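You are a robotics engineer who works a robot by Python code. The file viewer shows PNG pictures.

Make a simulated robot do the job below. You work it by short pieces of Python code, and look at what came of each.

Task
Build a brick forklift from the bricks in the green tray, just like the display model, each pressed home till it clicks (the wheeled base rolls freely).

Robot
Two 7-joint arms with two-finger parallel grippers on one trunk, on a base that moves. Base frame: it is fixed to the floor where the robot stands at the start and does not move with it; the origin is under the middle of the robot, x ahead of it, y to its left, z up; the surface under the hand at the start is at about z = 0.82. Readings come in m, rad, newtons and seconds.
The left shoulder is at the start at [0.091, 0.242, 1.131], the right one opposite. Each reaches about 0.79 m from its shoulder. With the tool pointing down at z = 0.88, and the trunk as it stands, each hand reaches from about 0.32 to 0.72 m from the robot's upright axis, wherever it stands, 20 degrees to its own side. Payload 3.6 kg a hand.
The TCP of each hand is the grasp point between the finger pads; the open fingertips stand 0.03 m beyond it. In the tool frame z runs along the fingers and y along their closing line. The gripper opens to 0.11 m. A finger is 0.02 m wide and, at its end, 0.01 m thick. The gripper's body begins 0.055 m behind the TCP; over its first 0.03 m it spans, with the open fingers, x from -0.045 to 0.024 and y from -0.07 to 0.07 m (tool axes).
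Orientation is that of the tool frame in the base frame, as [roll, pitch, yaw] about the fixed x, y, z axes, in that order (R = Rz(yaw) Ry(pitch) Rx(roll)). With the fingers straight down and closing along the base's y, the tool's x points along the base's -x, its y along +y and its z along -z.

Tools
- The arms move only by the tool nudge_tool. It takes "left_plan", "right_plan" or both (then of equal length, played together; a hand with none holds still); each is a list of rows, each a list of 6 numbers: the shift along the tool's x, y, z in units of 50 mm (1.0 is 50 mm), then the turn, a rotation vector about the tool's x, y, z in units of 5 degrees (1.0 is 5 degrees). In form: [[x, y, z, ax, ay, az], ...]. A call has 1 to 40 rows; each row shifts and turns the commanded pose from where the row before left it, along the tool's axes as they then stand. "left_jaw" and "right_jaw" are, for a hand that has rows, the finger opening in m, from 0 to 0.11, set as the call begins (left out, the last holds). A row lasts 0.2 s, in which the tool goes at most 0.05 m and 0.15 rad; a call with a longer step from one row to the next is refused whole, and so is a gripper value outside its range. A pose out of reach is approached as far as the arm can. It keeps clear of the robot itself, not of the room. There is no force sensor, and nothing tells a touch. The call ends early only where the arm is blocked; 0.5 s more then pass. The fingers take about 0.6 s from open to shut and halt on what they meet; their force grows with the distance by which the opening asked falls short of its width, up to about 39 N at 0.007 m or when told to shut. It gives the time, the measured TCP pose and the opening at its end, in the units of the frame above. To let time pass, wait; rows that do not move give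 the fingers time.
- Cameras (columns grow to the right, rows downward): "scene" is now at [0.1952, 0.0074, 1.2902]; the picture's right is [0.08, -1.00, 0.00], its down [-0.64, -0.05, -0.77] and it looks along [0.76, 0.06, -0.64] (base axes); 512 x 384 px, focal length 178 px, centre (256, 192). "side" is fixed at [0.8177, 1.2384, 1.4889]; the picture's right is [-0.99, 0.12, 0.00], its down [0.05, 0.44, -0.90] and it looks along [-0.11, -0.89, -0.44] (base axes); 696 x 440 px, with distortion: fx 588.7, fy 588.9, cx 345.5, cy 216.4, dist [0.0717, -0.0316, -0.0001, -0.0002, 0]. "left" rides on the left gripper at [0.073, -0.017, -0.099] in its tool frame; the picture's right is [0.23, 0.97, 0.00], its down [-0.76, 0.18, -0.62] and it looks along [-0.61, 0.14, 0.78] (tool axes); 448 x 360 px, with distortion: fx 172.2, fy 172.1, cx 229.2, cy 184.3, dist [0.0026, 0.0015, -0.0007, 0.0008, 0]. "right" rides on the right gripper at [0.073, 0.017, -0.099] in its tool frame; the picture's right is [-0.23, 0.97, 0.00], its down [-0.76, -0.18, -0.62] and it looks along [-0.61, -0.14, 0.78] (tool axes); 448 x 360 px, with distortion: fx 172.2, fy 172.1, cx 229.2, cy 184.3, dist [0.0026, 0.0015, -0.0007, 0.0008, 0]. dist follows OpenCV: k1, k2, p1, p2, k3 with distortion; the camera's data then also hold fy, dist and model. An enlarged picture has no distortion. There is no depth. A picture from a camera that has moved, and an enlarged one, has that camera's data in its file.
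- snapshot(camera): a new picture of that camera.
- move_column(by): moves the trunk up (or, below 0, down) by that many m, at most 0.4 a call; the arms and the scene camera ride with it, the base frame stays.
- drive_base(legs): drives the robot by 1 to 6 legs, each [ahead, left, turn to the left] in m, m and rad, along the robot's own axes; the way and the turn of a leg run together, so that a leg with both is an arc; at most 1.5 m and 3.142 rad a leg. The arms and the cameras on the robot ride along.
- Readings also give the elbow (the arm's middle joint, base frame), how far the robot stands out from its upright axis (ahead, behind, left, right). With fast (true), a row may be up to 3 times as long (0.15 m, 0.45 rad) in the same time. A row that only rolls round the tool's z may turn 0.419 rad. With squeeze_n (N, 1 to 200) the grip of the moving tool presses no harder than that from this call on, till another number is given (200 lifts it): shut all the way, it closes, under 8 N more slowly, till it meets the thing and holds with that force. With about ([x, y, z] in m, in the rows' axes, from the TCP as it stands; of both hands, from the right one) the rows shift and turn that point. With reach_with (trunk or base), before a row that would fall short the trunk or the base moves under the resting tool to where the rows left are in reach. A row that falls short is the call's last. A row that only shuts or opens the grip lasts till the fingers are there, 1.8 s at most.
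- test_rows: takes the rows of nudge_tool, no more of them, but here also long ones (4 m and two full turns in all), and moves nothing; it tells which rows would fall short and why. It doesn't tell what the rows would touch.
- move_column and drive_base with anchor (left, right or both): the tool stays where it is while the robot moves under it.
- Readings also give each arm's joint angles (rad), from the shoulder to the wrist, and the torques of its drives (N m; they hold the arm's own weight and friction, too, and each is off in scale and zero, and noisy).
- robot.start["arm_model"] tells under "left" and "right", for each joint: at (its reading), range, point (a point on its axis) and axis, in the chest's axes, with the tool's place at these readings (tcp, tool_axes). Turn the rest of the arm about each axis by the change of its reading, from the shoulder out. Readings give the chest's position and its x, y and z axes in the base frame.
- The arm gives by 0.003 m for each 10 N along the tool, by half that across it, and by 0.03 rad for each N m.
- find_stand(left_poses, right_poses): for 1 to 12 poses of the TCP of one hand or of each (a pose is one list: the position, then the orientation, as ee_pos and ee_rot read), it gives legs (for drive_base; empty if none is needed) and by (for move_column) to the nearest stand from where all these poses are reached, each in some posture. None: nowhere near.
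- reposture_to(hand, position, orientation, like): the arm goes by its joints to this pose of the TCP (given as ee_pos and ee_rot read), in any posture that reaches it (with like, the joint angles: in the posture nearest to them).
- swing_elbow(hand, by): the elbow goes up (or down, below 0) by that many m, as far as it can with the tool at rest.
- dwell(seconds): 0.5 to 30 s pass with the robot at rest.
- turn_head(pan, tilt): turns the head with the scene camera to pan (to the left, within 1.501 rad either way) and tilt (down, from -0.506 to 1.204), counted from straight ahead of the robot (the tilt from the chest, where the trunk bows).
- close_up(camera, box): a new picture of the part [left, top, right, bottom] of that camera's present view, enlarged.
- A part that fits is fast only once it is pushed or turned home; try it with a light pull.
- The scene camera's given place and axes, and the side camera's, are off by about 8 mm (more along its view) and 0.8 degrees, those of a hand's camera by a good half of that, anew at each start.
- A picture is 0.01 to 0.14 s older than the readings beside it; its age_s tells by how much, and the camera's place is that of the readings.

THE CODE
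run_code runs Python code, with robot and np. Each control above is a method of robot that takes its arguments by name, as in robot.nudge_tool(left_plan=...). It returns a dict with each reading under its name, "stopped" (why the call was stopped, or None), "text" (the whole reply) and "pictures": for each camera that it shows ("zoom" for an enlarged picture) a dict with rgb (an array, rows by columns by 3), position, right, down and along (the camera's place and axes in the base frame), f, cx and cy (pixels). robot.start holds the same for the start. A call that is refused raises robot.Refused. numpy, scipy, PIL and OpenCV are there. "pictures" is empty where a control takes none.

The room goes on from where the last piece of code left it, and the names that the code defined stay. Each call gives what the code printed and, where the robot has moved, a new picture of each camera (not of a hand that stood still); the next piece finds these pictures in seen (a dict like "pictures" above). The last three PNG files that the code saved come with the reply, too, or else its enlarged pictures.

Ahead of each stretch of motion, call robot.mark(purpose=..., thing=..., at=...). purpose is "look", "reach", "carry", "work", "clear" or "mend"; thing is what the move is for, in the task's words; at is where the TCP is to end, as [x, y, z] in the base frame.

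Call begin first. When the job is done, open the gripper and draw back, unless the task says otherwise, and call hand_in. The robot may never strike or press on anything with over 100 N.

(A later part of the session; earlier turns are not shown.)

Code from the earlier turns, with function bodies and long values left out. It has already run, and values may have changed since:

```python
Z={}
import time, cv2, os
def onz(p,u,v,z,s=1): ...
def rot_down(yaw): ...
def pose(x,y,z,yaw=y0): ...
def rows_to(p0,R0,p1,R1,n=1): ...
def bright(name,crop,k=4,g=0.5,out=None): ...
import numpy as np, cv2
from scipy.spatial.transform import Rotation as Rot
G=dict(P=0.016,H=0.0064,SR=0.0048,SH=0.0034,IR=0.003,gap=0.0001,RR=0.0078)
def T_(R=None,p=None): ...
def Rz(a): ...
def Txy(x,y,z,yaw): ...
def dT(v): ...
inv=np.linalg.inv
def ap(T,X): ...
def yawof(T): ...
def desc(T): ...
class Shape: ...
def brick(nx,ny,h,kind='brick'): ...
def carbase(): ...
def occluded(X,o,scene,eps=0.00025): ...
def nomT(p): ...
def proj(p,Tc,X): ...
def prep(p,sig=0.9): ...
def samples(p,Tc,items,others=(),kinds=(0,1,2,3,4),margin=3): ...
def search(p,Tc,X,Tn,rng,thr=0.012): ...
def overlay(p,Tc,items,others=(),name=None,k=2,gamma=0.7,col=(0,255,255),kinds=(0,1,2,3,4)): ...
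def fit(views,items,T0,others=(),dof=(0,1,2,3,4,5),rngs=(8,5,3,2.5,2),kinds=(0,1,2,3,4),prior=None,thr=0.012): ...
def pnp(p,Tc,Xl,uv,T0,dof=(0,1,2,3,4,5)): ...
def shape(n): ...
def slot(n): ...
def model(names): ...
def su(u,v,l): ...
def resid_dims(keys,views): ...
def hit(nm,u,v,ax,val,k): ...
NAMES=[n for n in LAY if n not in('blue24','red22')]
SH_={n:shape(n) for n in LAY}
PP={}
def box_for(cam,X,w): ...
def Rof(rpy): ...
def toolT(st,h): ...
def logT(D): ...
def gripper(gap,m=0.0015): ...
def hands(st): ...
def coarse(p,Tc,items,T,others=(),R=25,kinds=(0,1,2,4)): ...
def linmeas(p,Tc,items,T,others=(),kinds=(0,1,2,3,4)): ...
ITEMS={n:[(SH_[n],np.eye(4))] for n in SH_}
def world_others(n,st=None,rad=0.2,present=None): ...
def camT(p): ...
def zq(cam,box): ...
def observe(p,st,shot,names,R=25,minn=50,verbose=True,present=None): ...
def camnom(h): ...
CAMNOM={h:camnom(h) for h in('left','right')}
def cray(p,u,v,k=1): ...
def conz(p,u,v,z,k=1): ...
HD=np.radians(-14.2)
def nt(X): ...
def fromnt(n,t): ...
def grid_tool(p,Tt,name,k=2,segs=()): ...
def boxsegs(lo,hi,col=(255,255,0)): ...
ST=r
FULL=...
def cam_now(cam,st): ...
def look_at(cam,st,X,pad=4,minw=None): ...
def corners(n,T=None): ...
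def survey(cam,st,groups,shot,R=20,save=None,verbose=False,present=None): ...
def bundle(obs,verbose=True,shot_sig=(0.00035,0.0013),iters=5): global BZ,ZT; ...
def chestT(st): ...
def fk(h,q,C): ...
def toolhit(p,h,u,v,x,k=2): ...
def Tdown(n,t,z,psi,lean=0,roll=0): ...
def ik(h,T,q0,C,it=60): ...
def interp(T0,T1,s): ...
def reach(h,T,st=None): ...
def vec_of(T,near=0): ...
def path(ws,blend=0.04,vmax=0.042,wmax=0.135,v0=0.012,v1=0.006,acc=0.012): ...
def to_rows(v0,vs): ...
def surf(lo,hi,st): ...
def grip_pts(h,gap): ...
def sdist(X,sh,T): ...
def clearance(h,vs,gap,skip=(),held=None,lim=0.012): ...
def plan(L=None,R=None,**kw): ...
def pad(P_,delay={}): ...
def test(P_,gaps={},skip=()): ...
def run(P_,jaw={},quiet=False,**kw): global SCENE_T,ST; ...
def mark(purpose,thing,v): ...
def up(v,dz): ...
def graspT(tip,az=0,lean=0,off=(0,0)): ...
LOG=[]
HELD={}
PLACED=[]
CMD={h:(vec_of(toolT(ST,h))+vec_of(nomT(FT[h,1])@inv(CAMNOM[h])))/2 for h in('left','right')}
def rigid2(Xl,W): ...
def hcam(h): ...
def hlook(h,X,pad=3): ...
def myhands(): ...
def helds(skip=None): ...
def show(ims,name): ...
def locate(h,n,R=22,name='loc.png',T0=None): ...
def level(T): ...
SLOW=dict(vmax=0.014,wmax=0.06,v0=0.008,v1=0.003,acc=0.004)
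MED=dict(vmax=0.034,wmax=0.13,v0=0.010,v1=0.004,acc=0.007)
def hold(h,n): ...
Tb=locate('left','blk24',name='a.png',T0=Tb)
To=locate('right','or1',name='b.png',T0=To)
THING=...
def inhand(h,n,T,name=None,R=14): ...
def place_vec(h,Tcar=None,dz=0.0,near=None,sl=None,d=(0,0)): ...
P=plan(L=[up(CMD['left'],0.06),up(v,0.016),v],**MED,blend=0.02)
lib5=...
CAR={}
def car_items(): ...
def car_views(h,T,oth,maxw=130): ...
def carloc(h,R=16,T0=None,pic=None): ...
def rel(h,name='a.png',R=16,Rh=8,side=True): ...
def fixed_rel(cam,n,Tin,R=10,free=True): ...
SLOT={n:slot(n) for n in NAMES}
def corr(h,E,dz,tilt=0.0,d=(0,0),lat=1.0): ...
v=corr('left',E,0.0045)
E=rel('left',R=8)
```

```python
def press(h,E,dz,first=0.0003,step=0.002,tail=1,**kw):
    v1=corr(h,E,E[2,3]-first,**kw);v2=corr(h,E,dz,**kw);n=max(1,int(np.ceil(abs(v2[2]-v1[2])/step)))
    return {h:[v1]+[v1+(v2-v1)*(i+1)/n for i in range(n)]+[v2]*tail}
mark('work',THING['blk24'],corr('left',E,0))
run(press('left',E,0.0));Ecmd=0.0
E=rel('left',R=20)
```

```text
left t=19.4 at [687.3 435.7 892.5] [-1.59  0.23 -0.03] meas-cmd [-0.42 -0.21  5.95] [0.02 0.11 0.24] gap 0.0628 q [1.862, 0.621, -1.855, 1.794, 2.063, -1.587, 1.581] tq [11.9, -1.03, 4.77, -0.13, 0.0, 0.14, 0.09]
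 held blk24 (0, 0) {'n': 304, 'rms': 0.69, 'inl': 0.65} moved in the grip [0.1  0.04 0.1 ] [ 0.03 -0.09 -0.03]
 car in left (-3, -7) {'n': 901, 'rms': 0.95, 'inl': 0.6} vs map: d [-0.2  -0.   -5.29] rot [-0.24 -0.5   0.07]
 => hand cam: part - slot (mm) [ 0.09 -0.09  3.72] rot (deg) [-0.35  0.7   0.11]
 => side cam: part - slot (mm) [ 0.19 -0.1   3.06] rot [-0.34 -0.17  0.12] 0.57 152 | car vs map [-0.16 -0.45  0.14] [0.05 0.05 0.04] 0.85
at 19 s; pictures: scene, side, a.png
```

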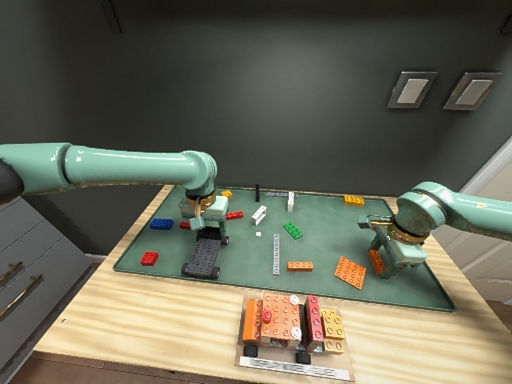

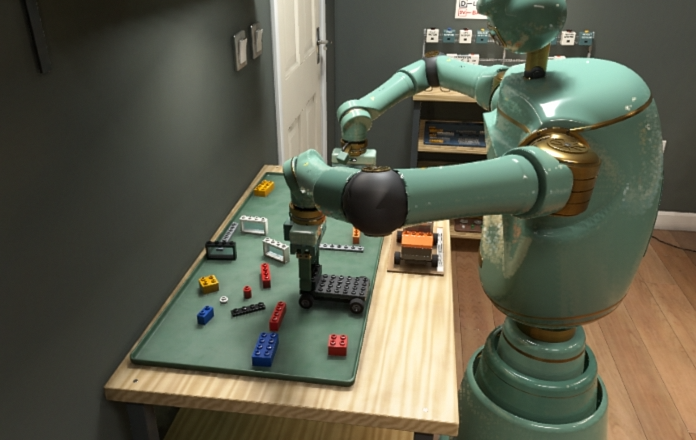

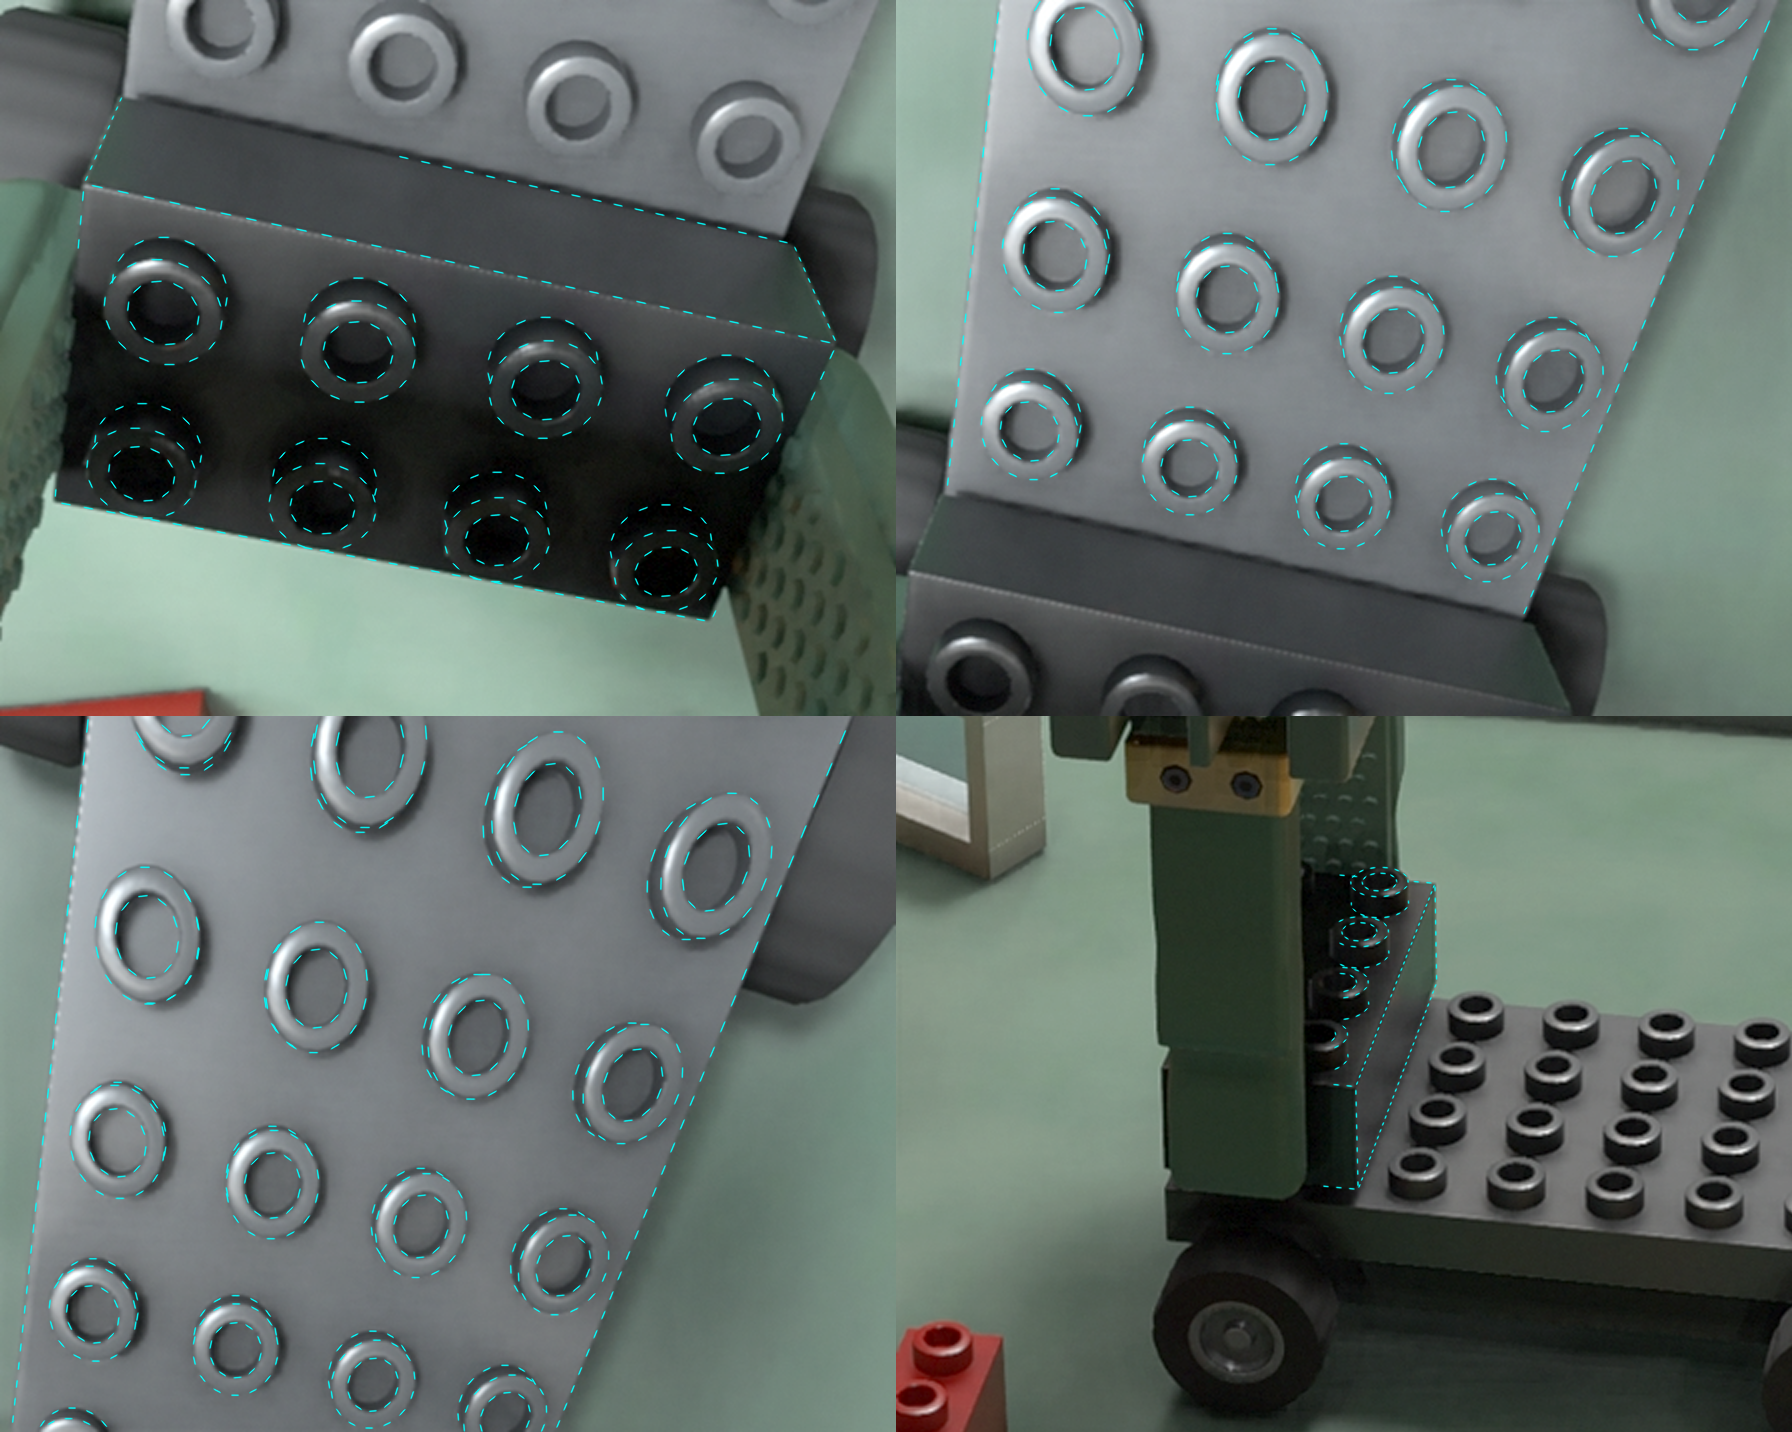

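```python
def force(h,i0,i1=-1):
    L=[l for l in LOG if l[0]==h];a,b=L[i0],L[i1];Tt,P_,A_=fk(h,b[4],chestT(ST));J=np.cross(A_,Tt[:3,3]-P_)
    F=np.linalg.lstsq(J[:4],-(np.array(b[5])-np.array(a[5]))[:4],rcond=None)[0];return np.round(Rz(-HD)@F,1)
i0=len([l for l in LOG if l[0]=='left'])-2
print(force('left',i0))
for k in range(3):
    run({'left':[up(CMD['left'],-0.002),up(CMD['left'],-0.004)]})
    print('force',force('left',i0));E=rel('left',R=32)
    if E[2,3]<0.0012: break
```

```text
[-0.9  1.9  8.2]
left t=20.2 at [689.4 436.2 893.3] [-1.59  0.34 -0.03] meas-cmd [ 1.61  0.31 10.75] [0.02 0.22 0.24] gap 0.0628 q [1.861, 0.618, -1.855, 1.789, 2.059, -1.587, 1.578] tq [7.99, -1.53, 2.94, 0.23, 0.07, 0.4, 0.1]
force [-1.2  3.7 17. ]
 held blk24 (0, -1) {'n': 297, 'rms': 0.78, 'inl': 0.64} moved in the grip [0.38 0.2  0.35] [ 0.36 -0.44 -0.15]
 car in left (-1, -6) {'n': 906, 'rms': 0.96, 'inl': 0.59} vs map: d [-0.21 -0.03 -8.88] rot [-0.24 -0.62  0.07]
 => hand cam: part - slot (mm) [0.49 0.14 3.76] rot (deg) [ 0.01  0.38 -0.03]
 => side cam: part - slot (mm) [0.07 0.14 2.71] rot [0.01 0.33 0.02] 0.64 161 | car vs map [-1.26 -0.44  0.14] [0.05 0.04 0.03] 0.85
left t=20.9 at [689.8 435.7 889.4] [-1.59  0.34  0.03] meas-cmd [ 2.05 -0.2  10.85] [0.02 0.22 0.31] gap 0.0628 q [1.854, 0.621, -1.855, 1.787, 2.053, -1.58, 1.574] tq [8.16, -0.63, 2.48, 0.14, -0.17, 0.05, 0.13]
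force [ 0.1  1.2 15.9]
 held blk24 (0, 0) {'n': 272, 'rms': 0.66, 'inl': 0.64} moved in the grip [0.01 0.01 0.03] [ 0.06 -0.03 -0.05]
 car in left (-1, -2) {'n': 894, 'rms': 0.94, 'inl': 0.6} vs map: d [ -0.19   0.02 -10.1 ] rot [-0.31 -0.66  0.11]
 => hand cam: part - slot (mm) [0.44 0.16 1.04] rot (deg) [ 0.13  0.38 -0.13]
 => side cam: part - slot (mm) [-0.    0.16 -0.04] rot [ 0.13  0.41 -0.04] 0.65 137 | car vs map [-1.18 -0.66  0.25] [0.07 0.03 0.02] 0.85
at 21 s; pictures: scene, left, side, a.png
```

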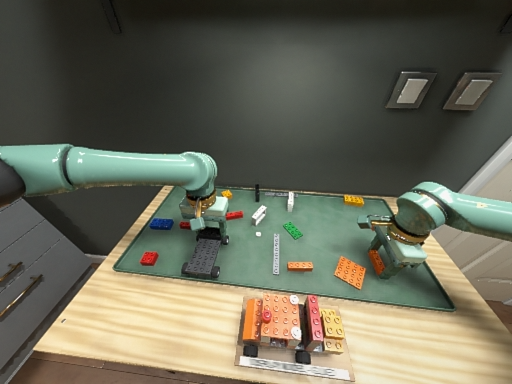

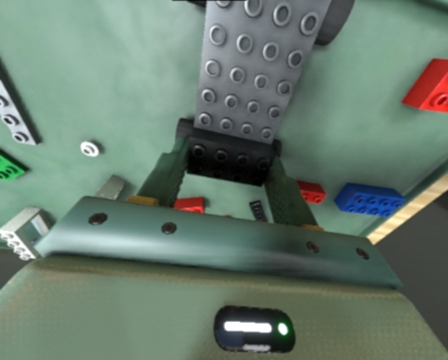

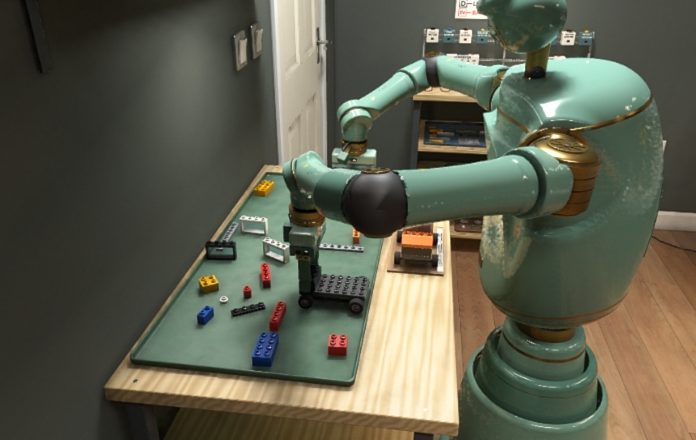

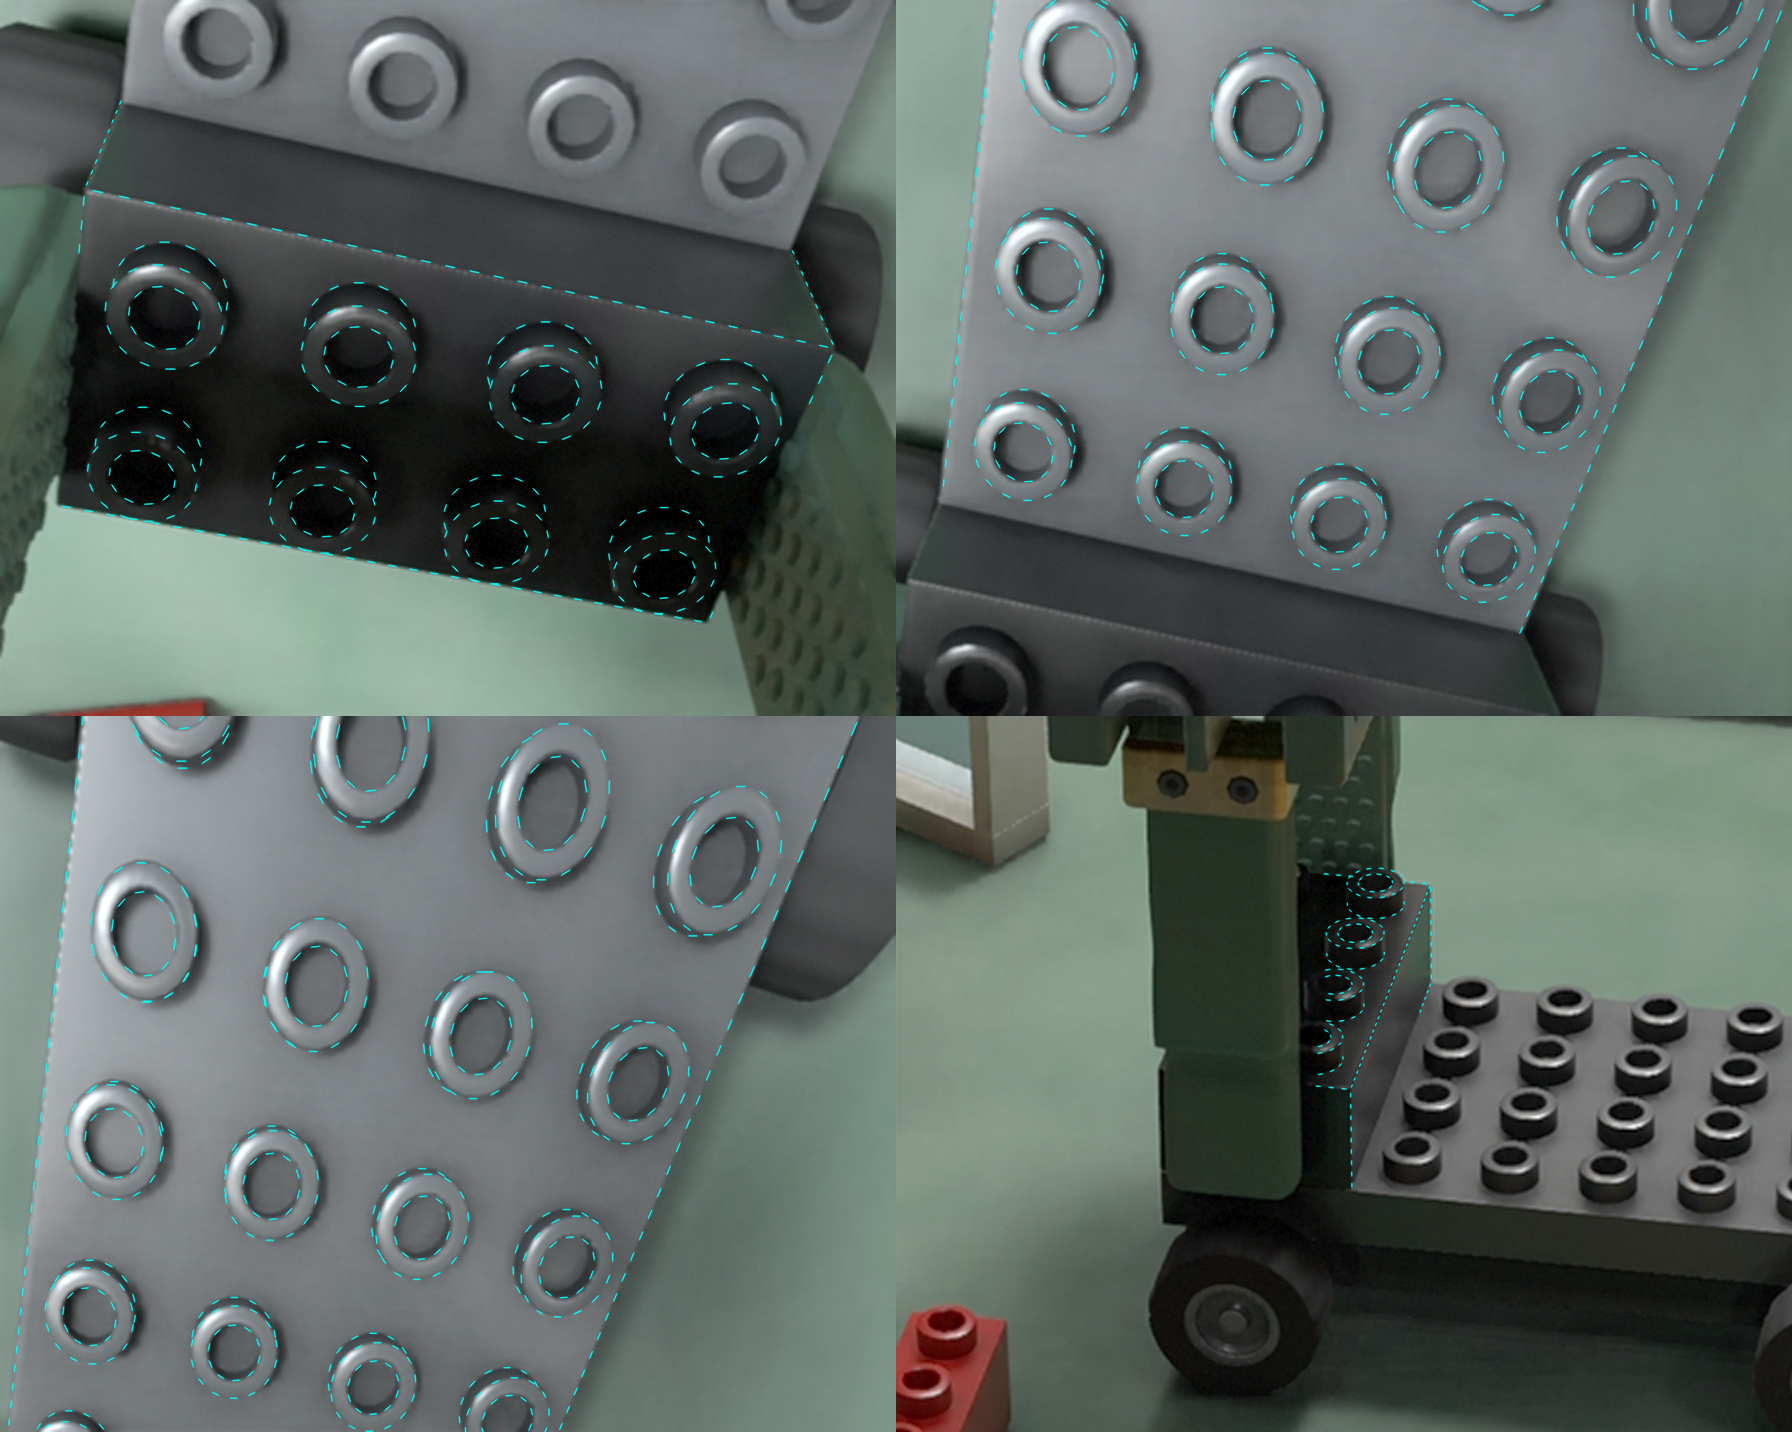

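```python
run({'left':[up(CMD['left'],0.005),up(CMD['left'],0.0095),up(CMD['left'],0.0115)]})
print('force',force('left',i0))
time.sleep(0.3)
E=rel('left',R=45)
```

```text
left t=21.8 at [686.9 436.6 890.9] [-1.7   0.11 -0.03] meas-cmd [-0.86  0.72  0.85] [-0.09 -0.01  0.24] gap 0.0628 q [1.864, 0.621, -1.857, 1.796, 2.063, -1.587, 1.581] tq [15.84, -0.12, 6.51, -0.23, 0.01, -0.09, 0.15]
force [ 0.9 -1.2 -1.8]
 held blk24 (0, 0) {'n': 310, 'rms': 0.71, 'inl': 0.63} moved in the grip [-0.53 -0.24 -0.44] [-0.41  0.65  0.22]
 car in left (8, 14) {'n': 517, 'rms': 1.49, 'inl': 0.2} vs map: d [-1.64 -1.75 -7.39] rot [-0.27 -0.42  0.07]
 => hand cam: part - slot (mm) [1.43 1.6  9.19] rot (deg) [-0.33  0.8   0.14]
 => side cam: part - slot (mm) [1.32 1.59 8.33] rot [-0.33  0.8   0.15] 0.18 64 | car vs map [ 0.04 -1.25  3.04] [-0.47 -0.02  0.08] 0.62
at 22 s; pictures: scene, side, a.png
```

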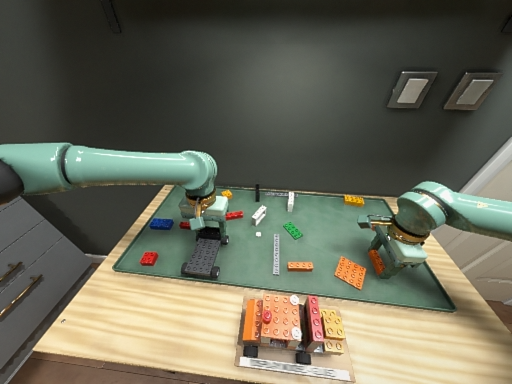

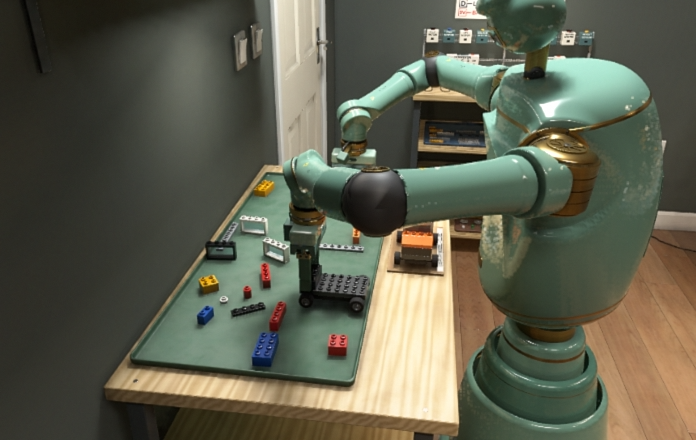

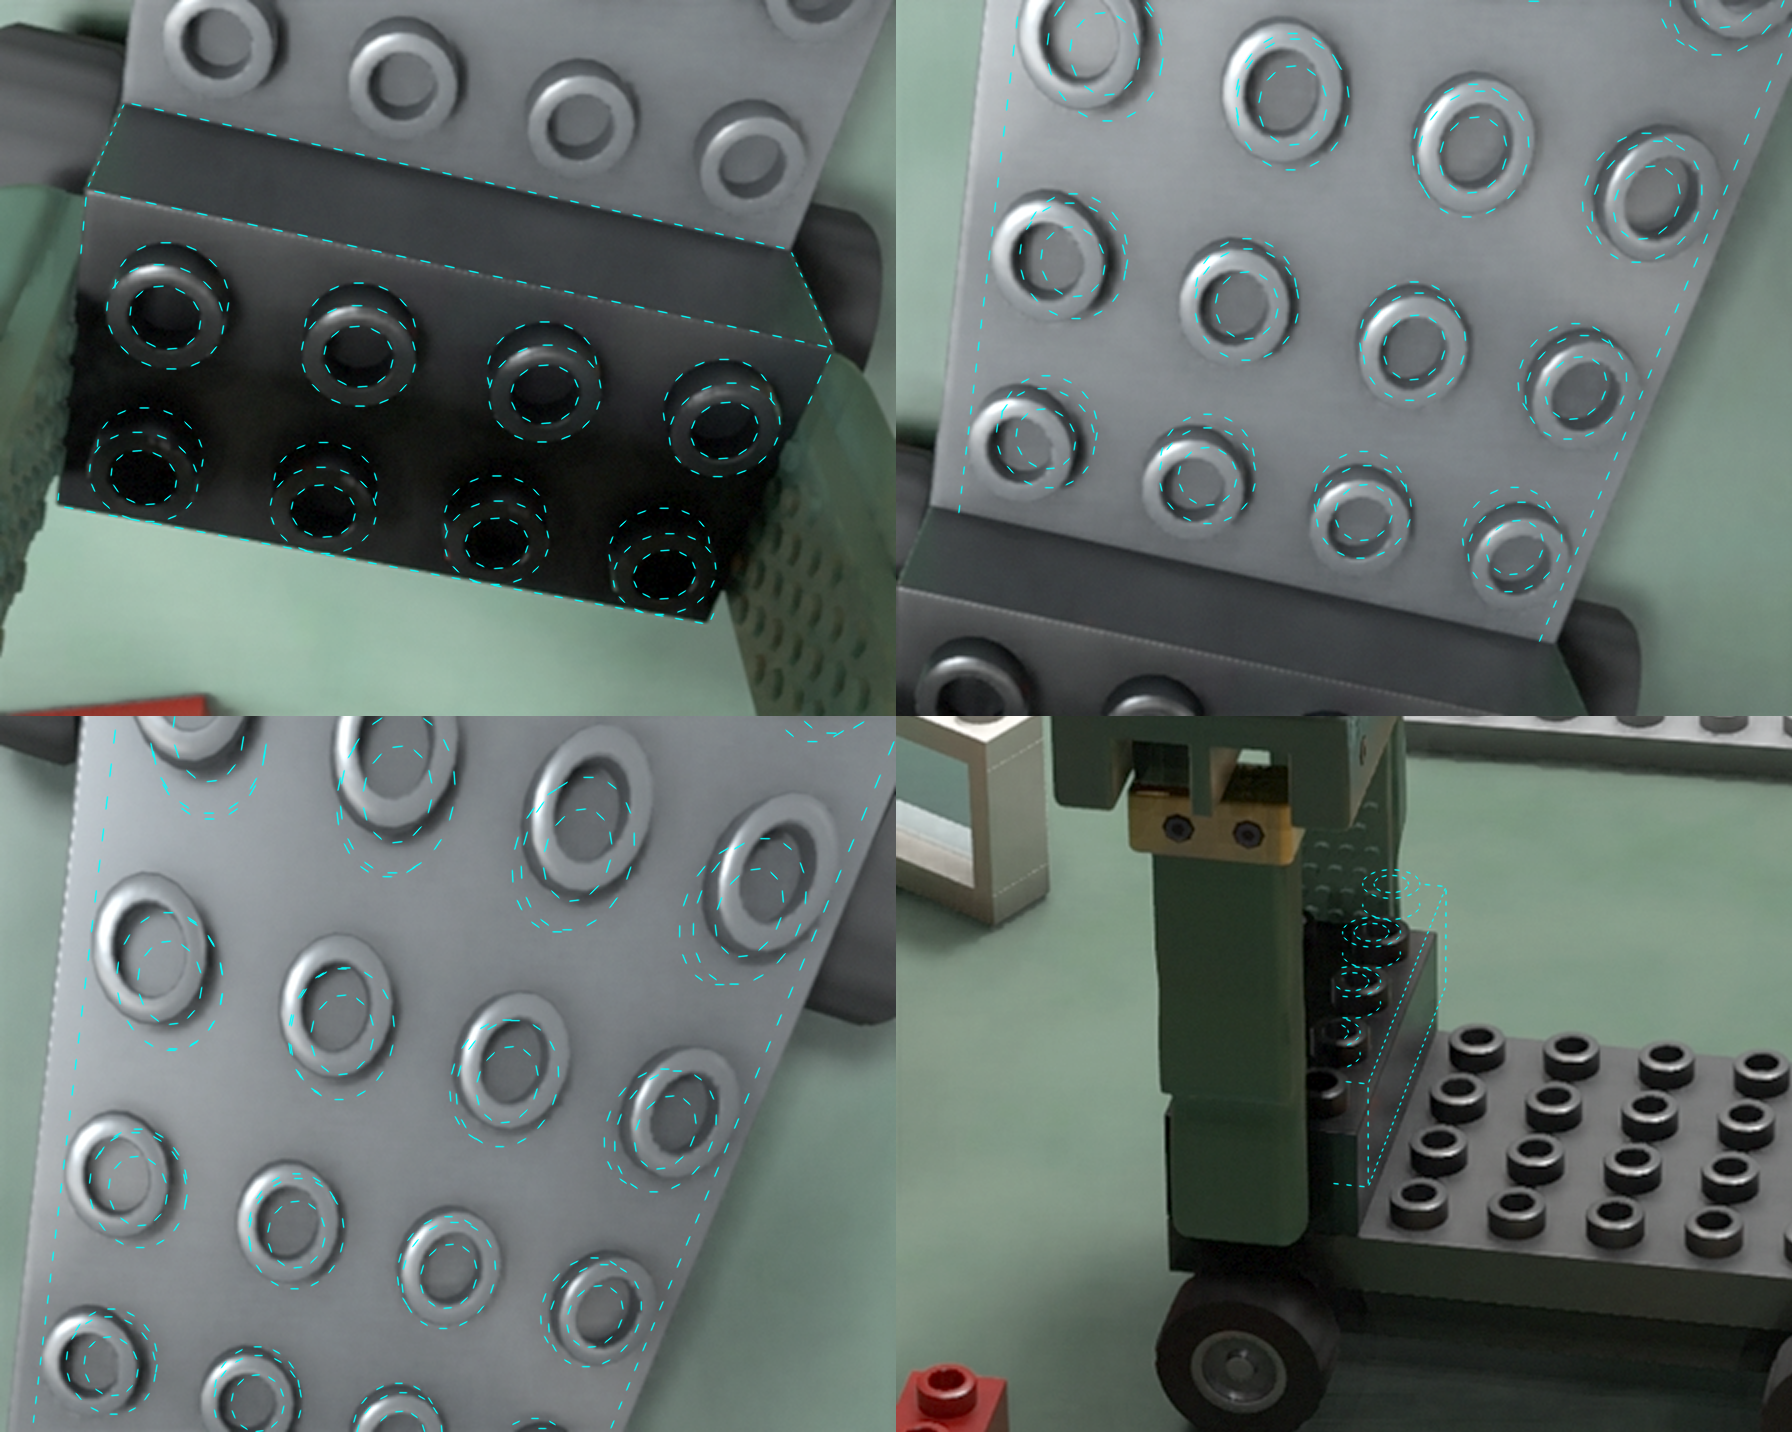

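```python
lib6 = r'''
def meas_tool(h):
    p=zq(h,[190,130,270,194]);return nomT(p)@inv(CAMNOM[h])
def side_car(pic=None,R=0):
    T0=PP['base'];p=look_at('side',ST,np.vstack([ap(T0@t,s.E[::9]) for s,t in car_items()]));Tc=camT(p);oth=hands(ST)+helds();it=car_items();T=T0
    if R:
        T1,sh,sc=coarse(p,Tc,it,T0,oth,R);o=Tc[:3,3];d=T1[:3,3]-o;T=T0.copy();T[:3,3]=o+d*(T0[2,3]-o[2])/d[2]
    T,info=fit([(p,Tc)],it,T,oth,dof=(0,1,5),rngs=(7,4,2.5,2))
    D=inv(T0)@T;print(' car by side cam: moved',np.round(D[:2,3]*1000,2),round(np.degrees(yawof(D)),2),info,'at',nt(T[:3,3]))
    if info['inl']>0.5: PP['base']=T
    if pic: overlay(p,Tc,[(s,T@t) for s,t in it],oth,name=pic,k=2,kinds=(0,4))
    return p
_carloc=carloc
def carloc(h,R=12,T0=None,pic=None):
    return _carloc(h,R,Tdown(*CMD[h])@inv(meas_tool(h))@PP['base'] if T0 is None else T0,pic)
def placed(h):
    n,_=HELD.pop(h);PLACED.append(n);ITEMS['base']=car_items()
def seq(*parts):
    out=[]
    for p in parts: out+=list(p)
    return out
'''
open('lib6.py','w').write(lib6); exec(lib6)
run({'left':[up(CMD['left'],-0.003)]})
placed('left')
gN=vec_of(PP['blkpl']@graspT(0.002));print(gN)
waitL=gN+[0.0,0.11,0.10,0,0,0];waitL[3]=-40
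vL=CMD['left'];v=place_vec('right',dz=0.009,near=0,d=(0.003,0));print(v)
P={'left':[vL]*2+path([vL,up(vL,0.07),waitL],**MED),'right':path([CMD['right'],up(CMD['right'],0.105),v+[0,0,0.058,0,0,0],v],**MED,blend=0.035)}
P=pad(P,{'right':1})
ok=test(P,{'left':0.075})
```

```text
left t=22.4 at [688.2 436.7 889.8] [-1.7   0.11 -0.03] meas-cmd [0.47 0.74 2.75] [-0.09 -0.01  0.24] gap 0.0628 q [1.859, 0.621, -1.857, 1.796, 2.058, -1.583, 1.581] tq [15.19, -0.22, 6.55, -0.13, -0.09, 0.03, 0.1]
[  0.79523122   0.50392737   0.85317592 -57.73759608  -0.
  -0.        ]
[ 0.66046215  0.43733374  0.89757104 -1.81849529 -0.75788247  0.02308771]
rows 22 every row is in reach
 clear left {'base': (5.5, 'finger', 1.0)}
 clear right {'tray': (5.6, 'finger', 0.0), 'base': (1.0, 'finger', 21.0)}
at 22 s; pictures: scene, side
```

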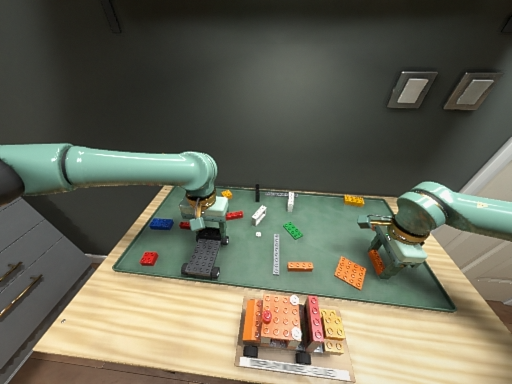

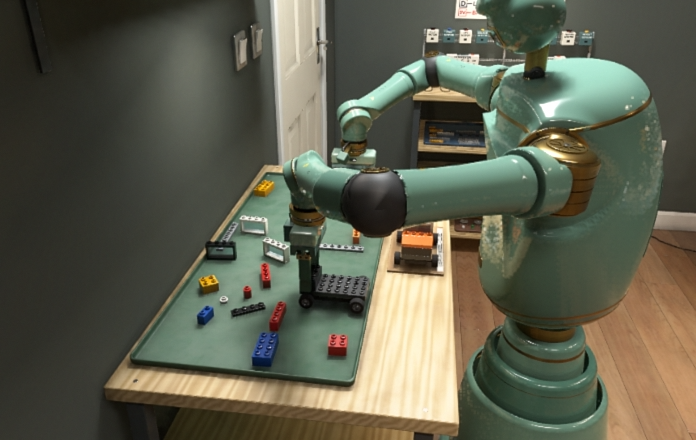

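```python
Tor=Tdown(*CMD['right'])@HELD['right'][1]
v2=vec_of(Tdown(*CMD['right'])@T_(None,[0.0048,0,0]),-90)
P={'left':[vL]*2+path([vL,up(vL,0.07),waitL],**MED),'right':[CMD['right'],CMD['right'],(CMD['right']+v2)/2,v2]}
mark('clear',THING['blk24'],waitL)
HELD.pop('right');PP['or1']=Tor
run(P,{'left':0.075,'right':0.070})
side_car('a.png')
Tor=locate('right','or1',name=None);print(desc(inv(Tdown(*CMD['right']))@Tor))
mark('reach',THING['or1'],CMD['right'])
run(hold('right',1),{'right':0.05});inhand('right','or1',Tor,'b.png');PP.pop('or1');
```

```text
left t=25.7 at [796.3 614.2 954.7] [-3.998e+01 -1.700e-01 -2.000e-02] meas-cmd [1.03 0.27 1.52] [ 0.02 -0.17 -0.02] gap 0.0747 q [1.82, 0.744, -1.62, 1.199, 2.231, -1.918, 0.353] tq [16.86, -0.27, 5.91, -0.09, -0.16, 0.04, 0.12]
right t=25.7 at [659.1 -23.1 856.7] [-89.08  -0.11   0.26] meas-cmd [-0.35  0.16 -0.12] [-0.14 -0.11  0.26] gap 0.0702 q [1.82, 1.063, -1.916, 1.951, -2.103, 1.527, -1.119] tq [11.69, -0.09, 5.73, -0.02, 0.09, 0.0, -0.13]
 car by side cam: moved [-0.32 -0.54] -0.05 {'n': 1326, 'rms': 0.51, 'inl': 0.84} at [0.639 0.438 0.856]
right or1 shift (2, -1) 0.62 {'n': 246, 'rms': 0.56, 'inl': 0.86} d(n,t,z) [ 0.27 -0.1  -0.21] rot [-0.02  0.05 -0.06]
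p(mm)=[-4.340e+00  3.000e-02  3.256e+01] rpy=[ 1.7996e+02 -8.1000e-01 -1.1000e-01]
right t=26.4 at [659.2 -23.2 856.6] [-89.08  -0.11   0.38] meas-cmd [-0.23  0.09 -0.22] [-0.14 -0.11  0.38] gap 0.0632 q [1.82, 1.063, -1.915, 1.95, -2.103, 1.527, -1.119] tq [11.49, -0.14, 5.85, 0.35, 0.05, -0.02, -0.12]
in hand right or1 (-1, 2) {'n': 214, 'rms': 0.65, 'inl': 0.83} p(mm)=[-4.52 -0.27 32.19] rpy=[ 1.7993e+02 -8.2000e-01 -7.0000e-02]
at 26 s; pictures: scene, right, left, side, a.png, b.png
```

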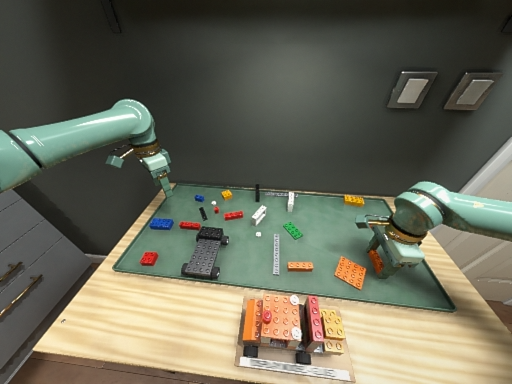

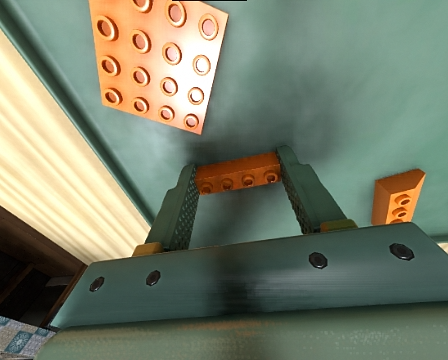

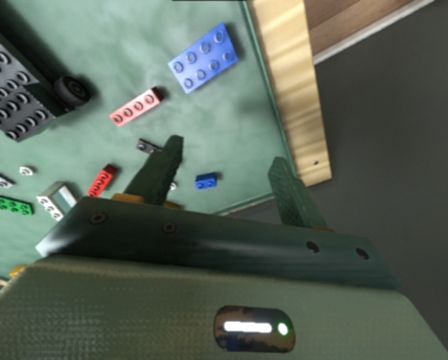

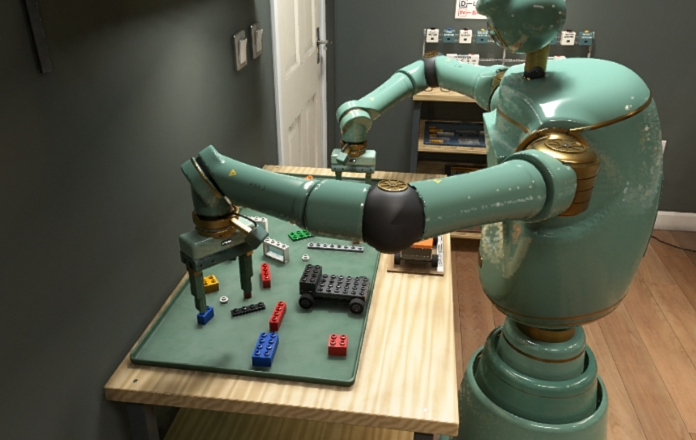

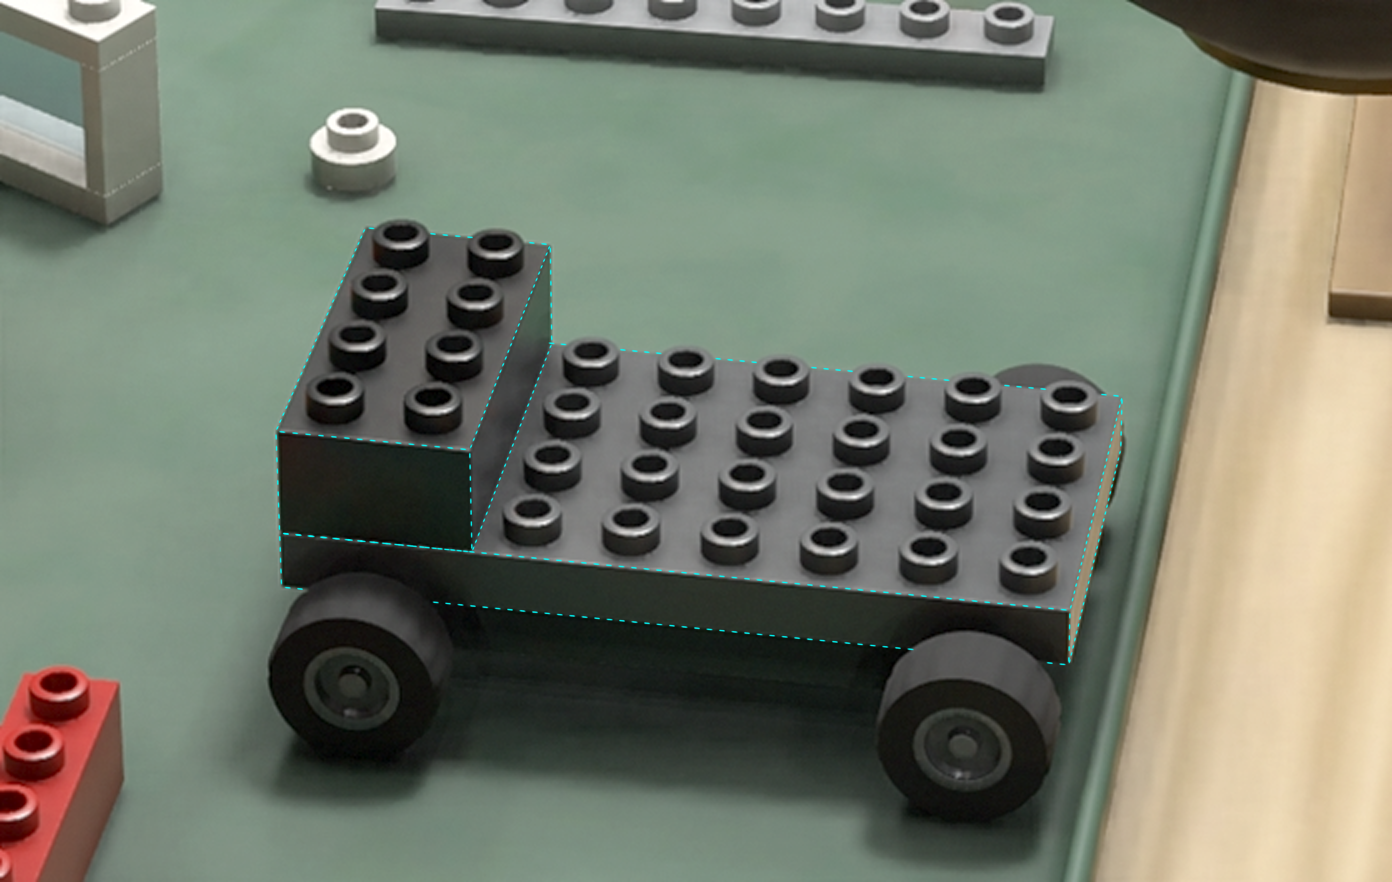

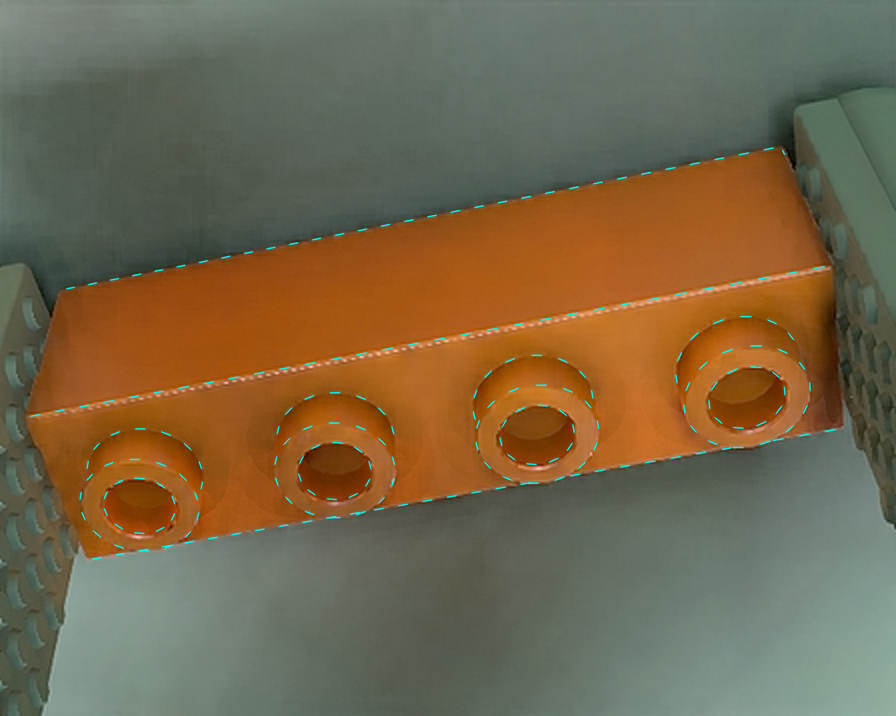

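```python
def upright(h):
    n,Th=HELD[h];Tt=Tdown(*CMD[h]);T=Tt@Th;c=ap(T,np.array([[0,0,SH_[n].dims[2]*G['H']*0.6]]))[0]
    L=level(T);L[:3,3]=c-L[:3,:3]@np.array([0,0,SH_[n].dims[2]*G['H']*0.6]);HELD[h]=(n,inv(Tt)@L)
upright('right')
v=place_vec('right',dz=0.008,near=0,d=(0.003,0));print(v)
P={'right':path([CMD['right'],up(CMD['right'],0.10),v+[0,0,0.055,0,0,0],v],**MED,blend=0.028)}
if test(P):
    mark('carry',THING['or1'],place_vec('right',near=0));run(P);time.sleep(0.3)
    E=rel('right')
```

```text
[ 0.65544881  0.43803818  0.89643205 -1.77817227 -0.         -0.        ]
rows 21 every row is in reach
 clear right {'base': (3.6, 'held', 20.0)}
right t=30.9 at [655.4 437.3 896.7] [-1.65  0.    0.26] meas-cmd [-0.01 -0.69  0.27] [0.13 0.   0.26] gap 0.0632 q [1.836, -0.342, -1.852, 1.035, -1.836, 1.609, -2.229] tq [14.4, 1.68, 4.8, -1.71, -0.01, -0.04, -0.07]
 held or1 (0, 0) {'n': 218, 'rms': 0.61, 'inl': 0.76} moved in the grip [-0.12 -0.09 -0.17] [-0.32  0.03  0.25]
 car in right (-8, 8) {'n': 1026, 'rms': 0.78, 'inl': 0.66} vs map: d [-0.52 -0.63 -0.18] rot [-0.5   0.08 -0.04]
 => hand cam: part - slot (mm) [3.39 0.46 7.99] rot (deg) [ 0.18 -0.05  0.28]
 => side cam: part - slot (mm) [3.4  0.46 8.01] rot [ 0.18 -0.09  0.28] 1.0 13 | car vs map [-0.17  0.98 -0.59] [0.1  0.16 0.09] 0.81
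at 31 s; pictures: scene, right, side, a.png
```

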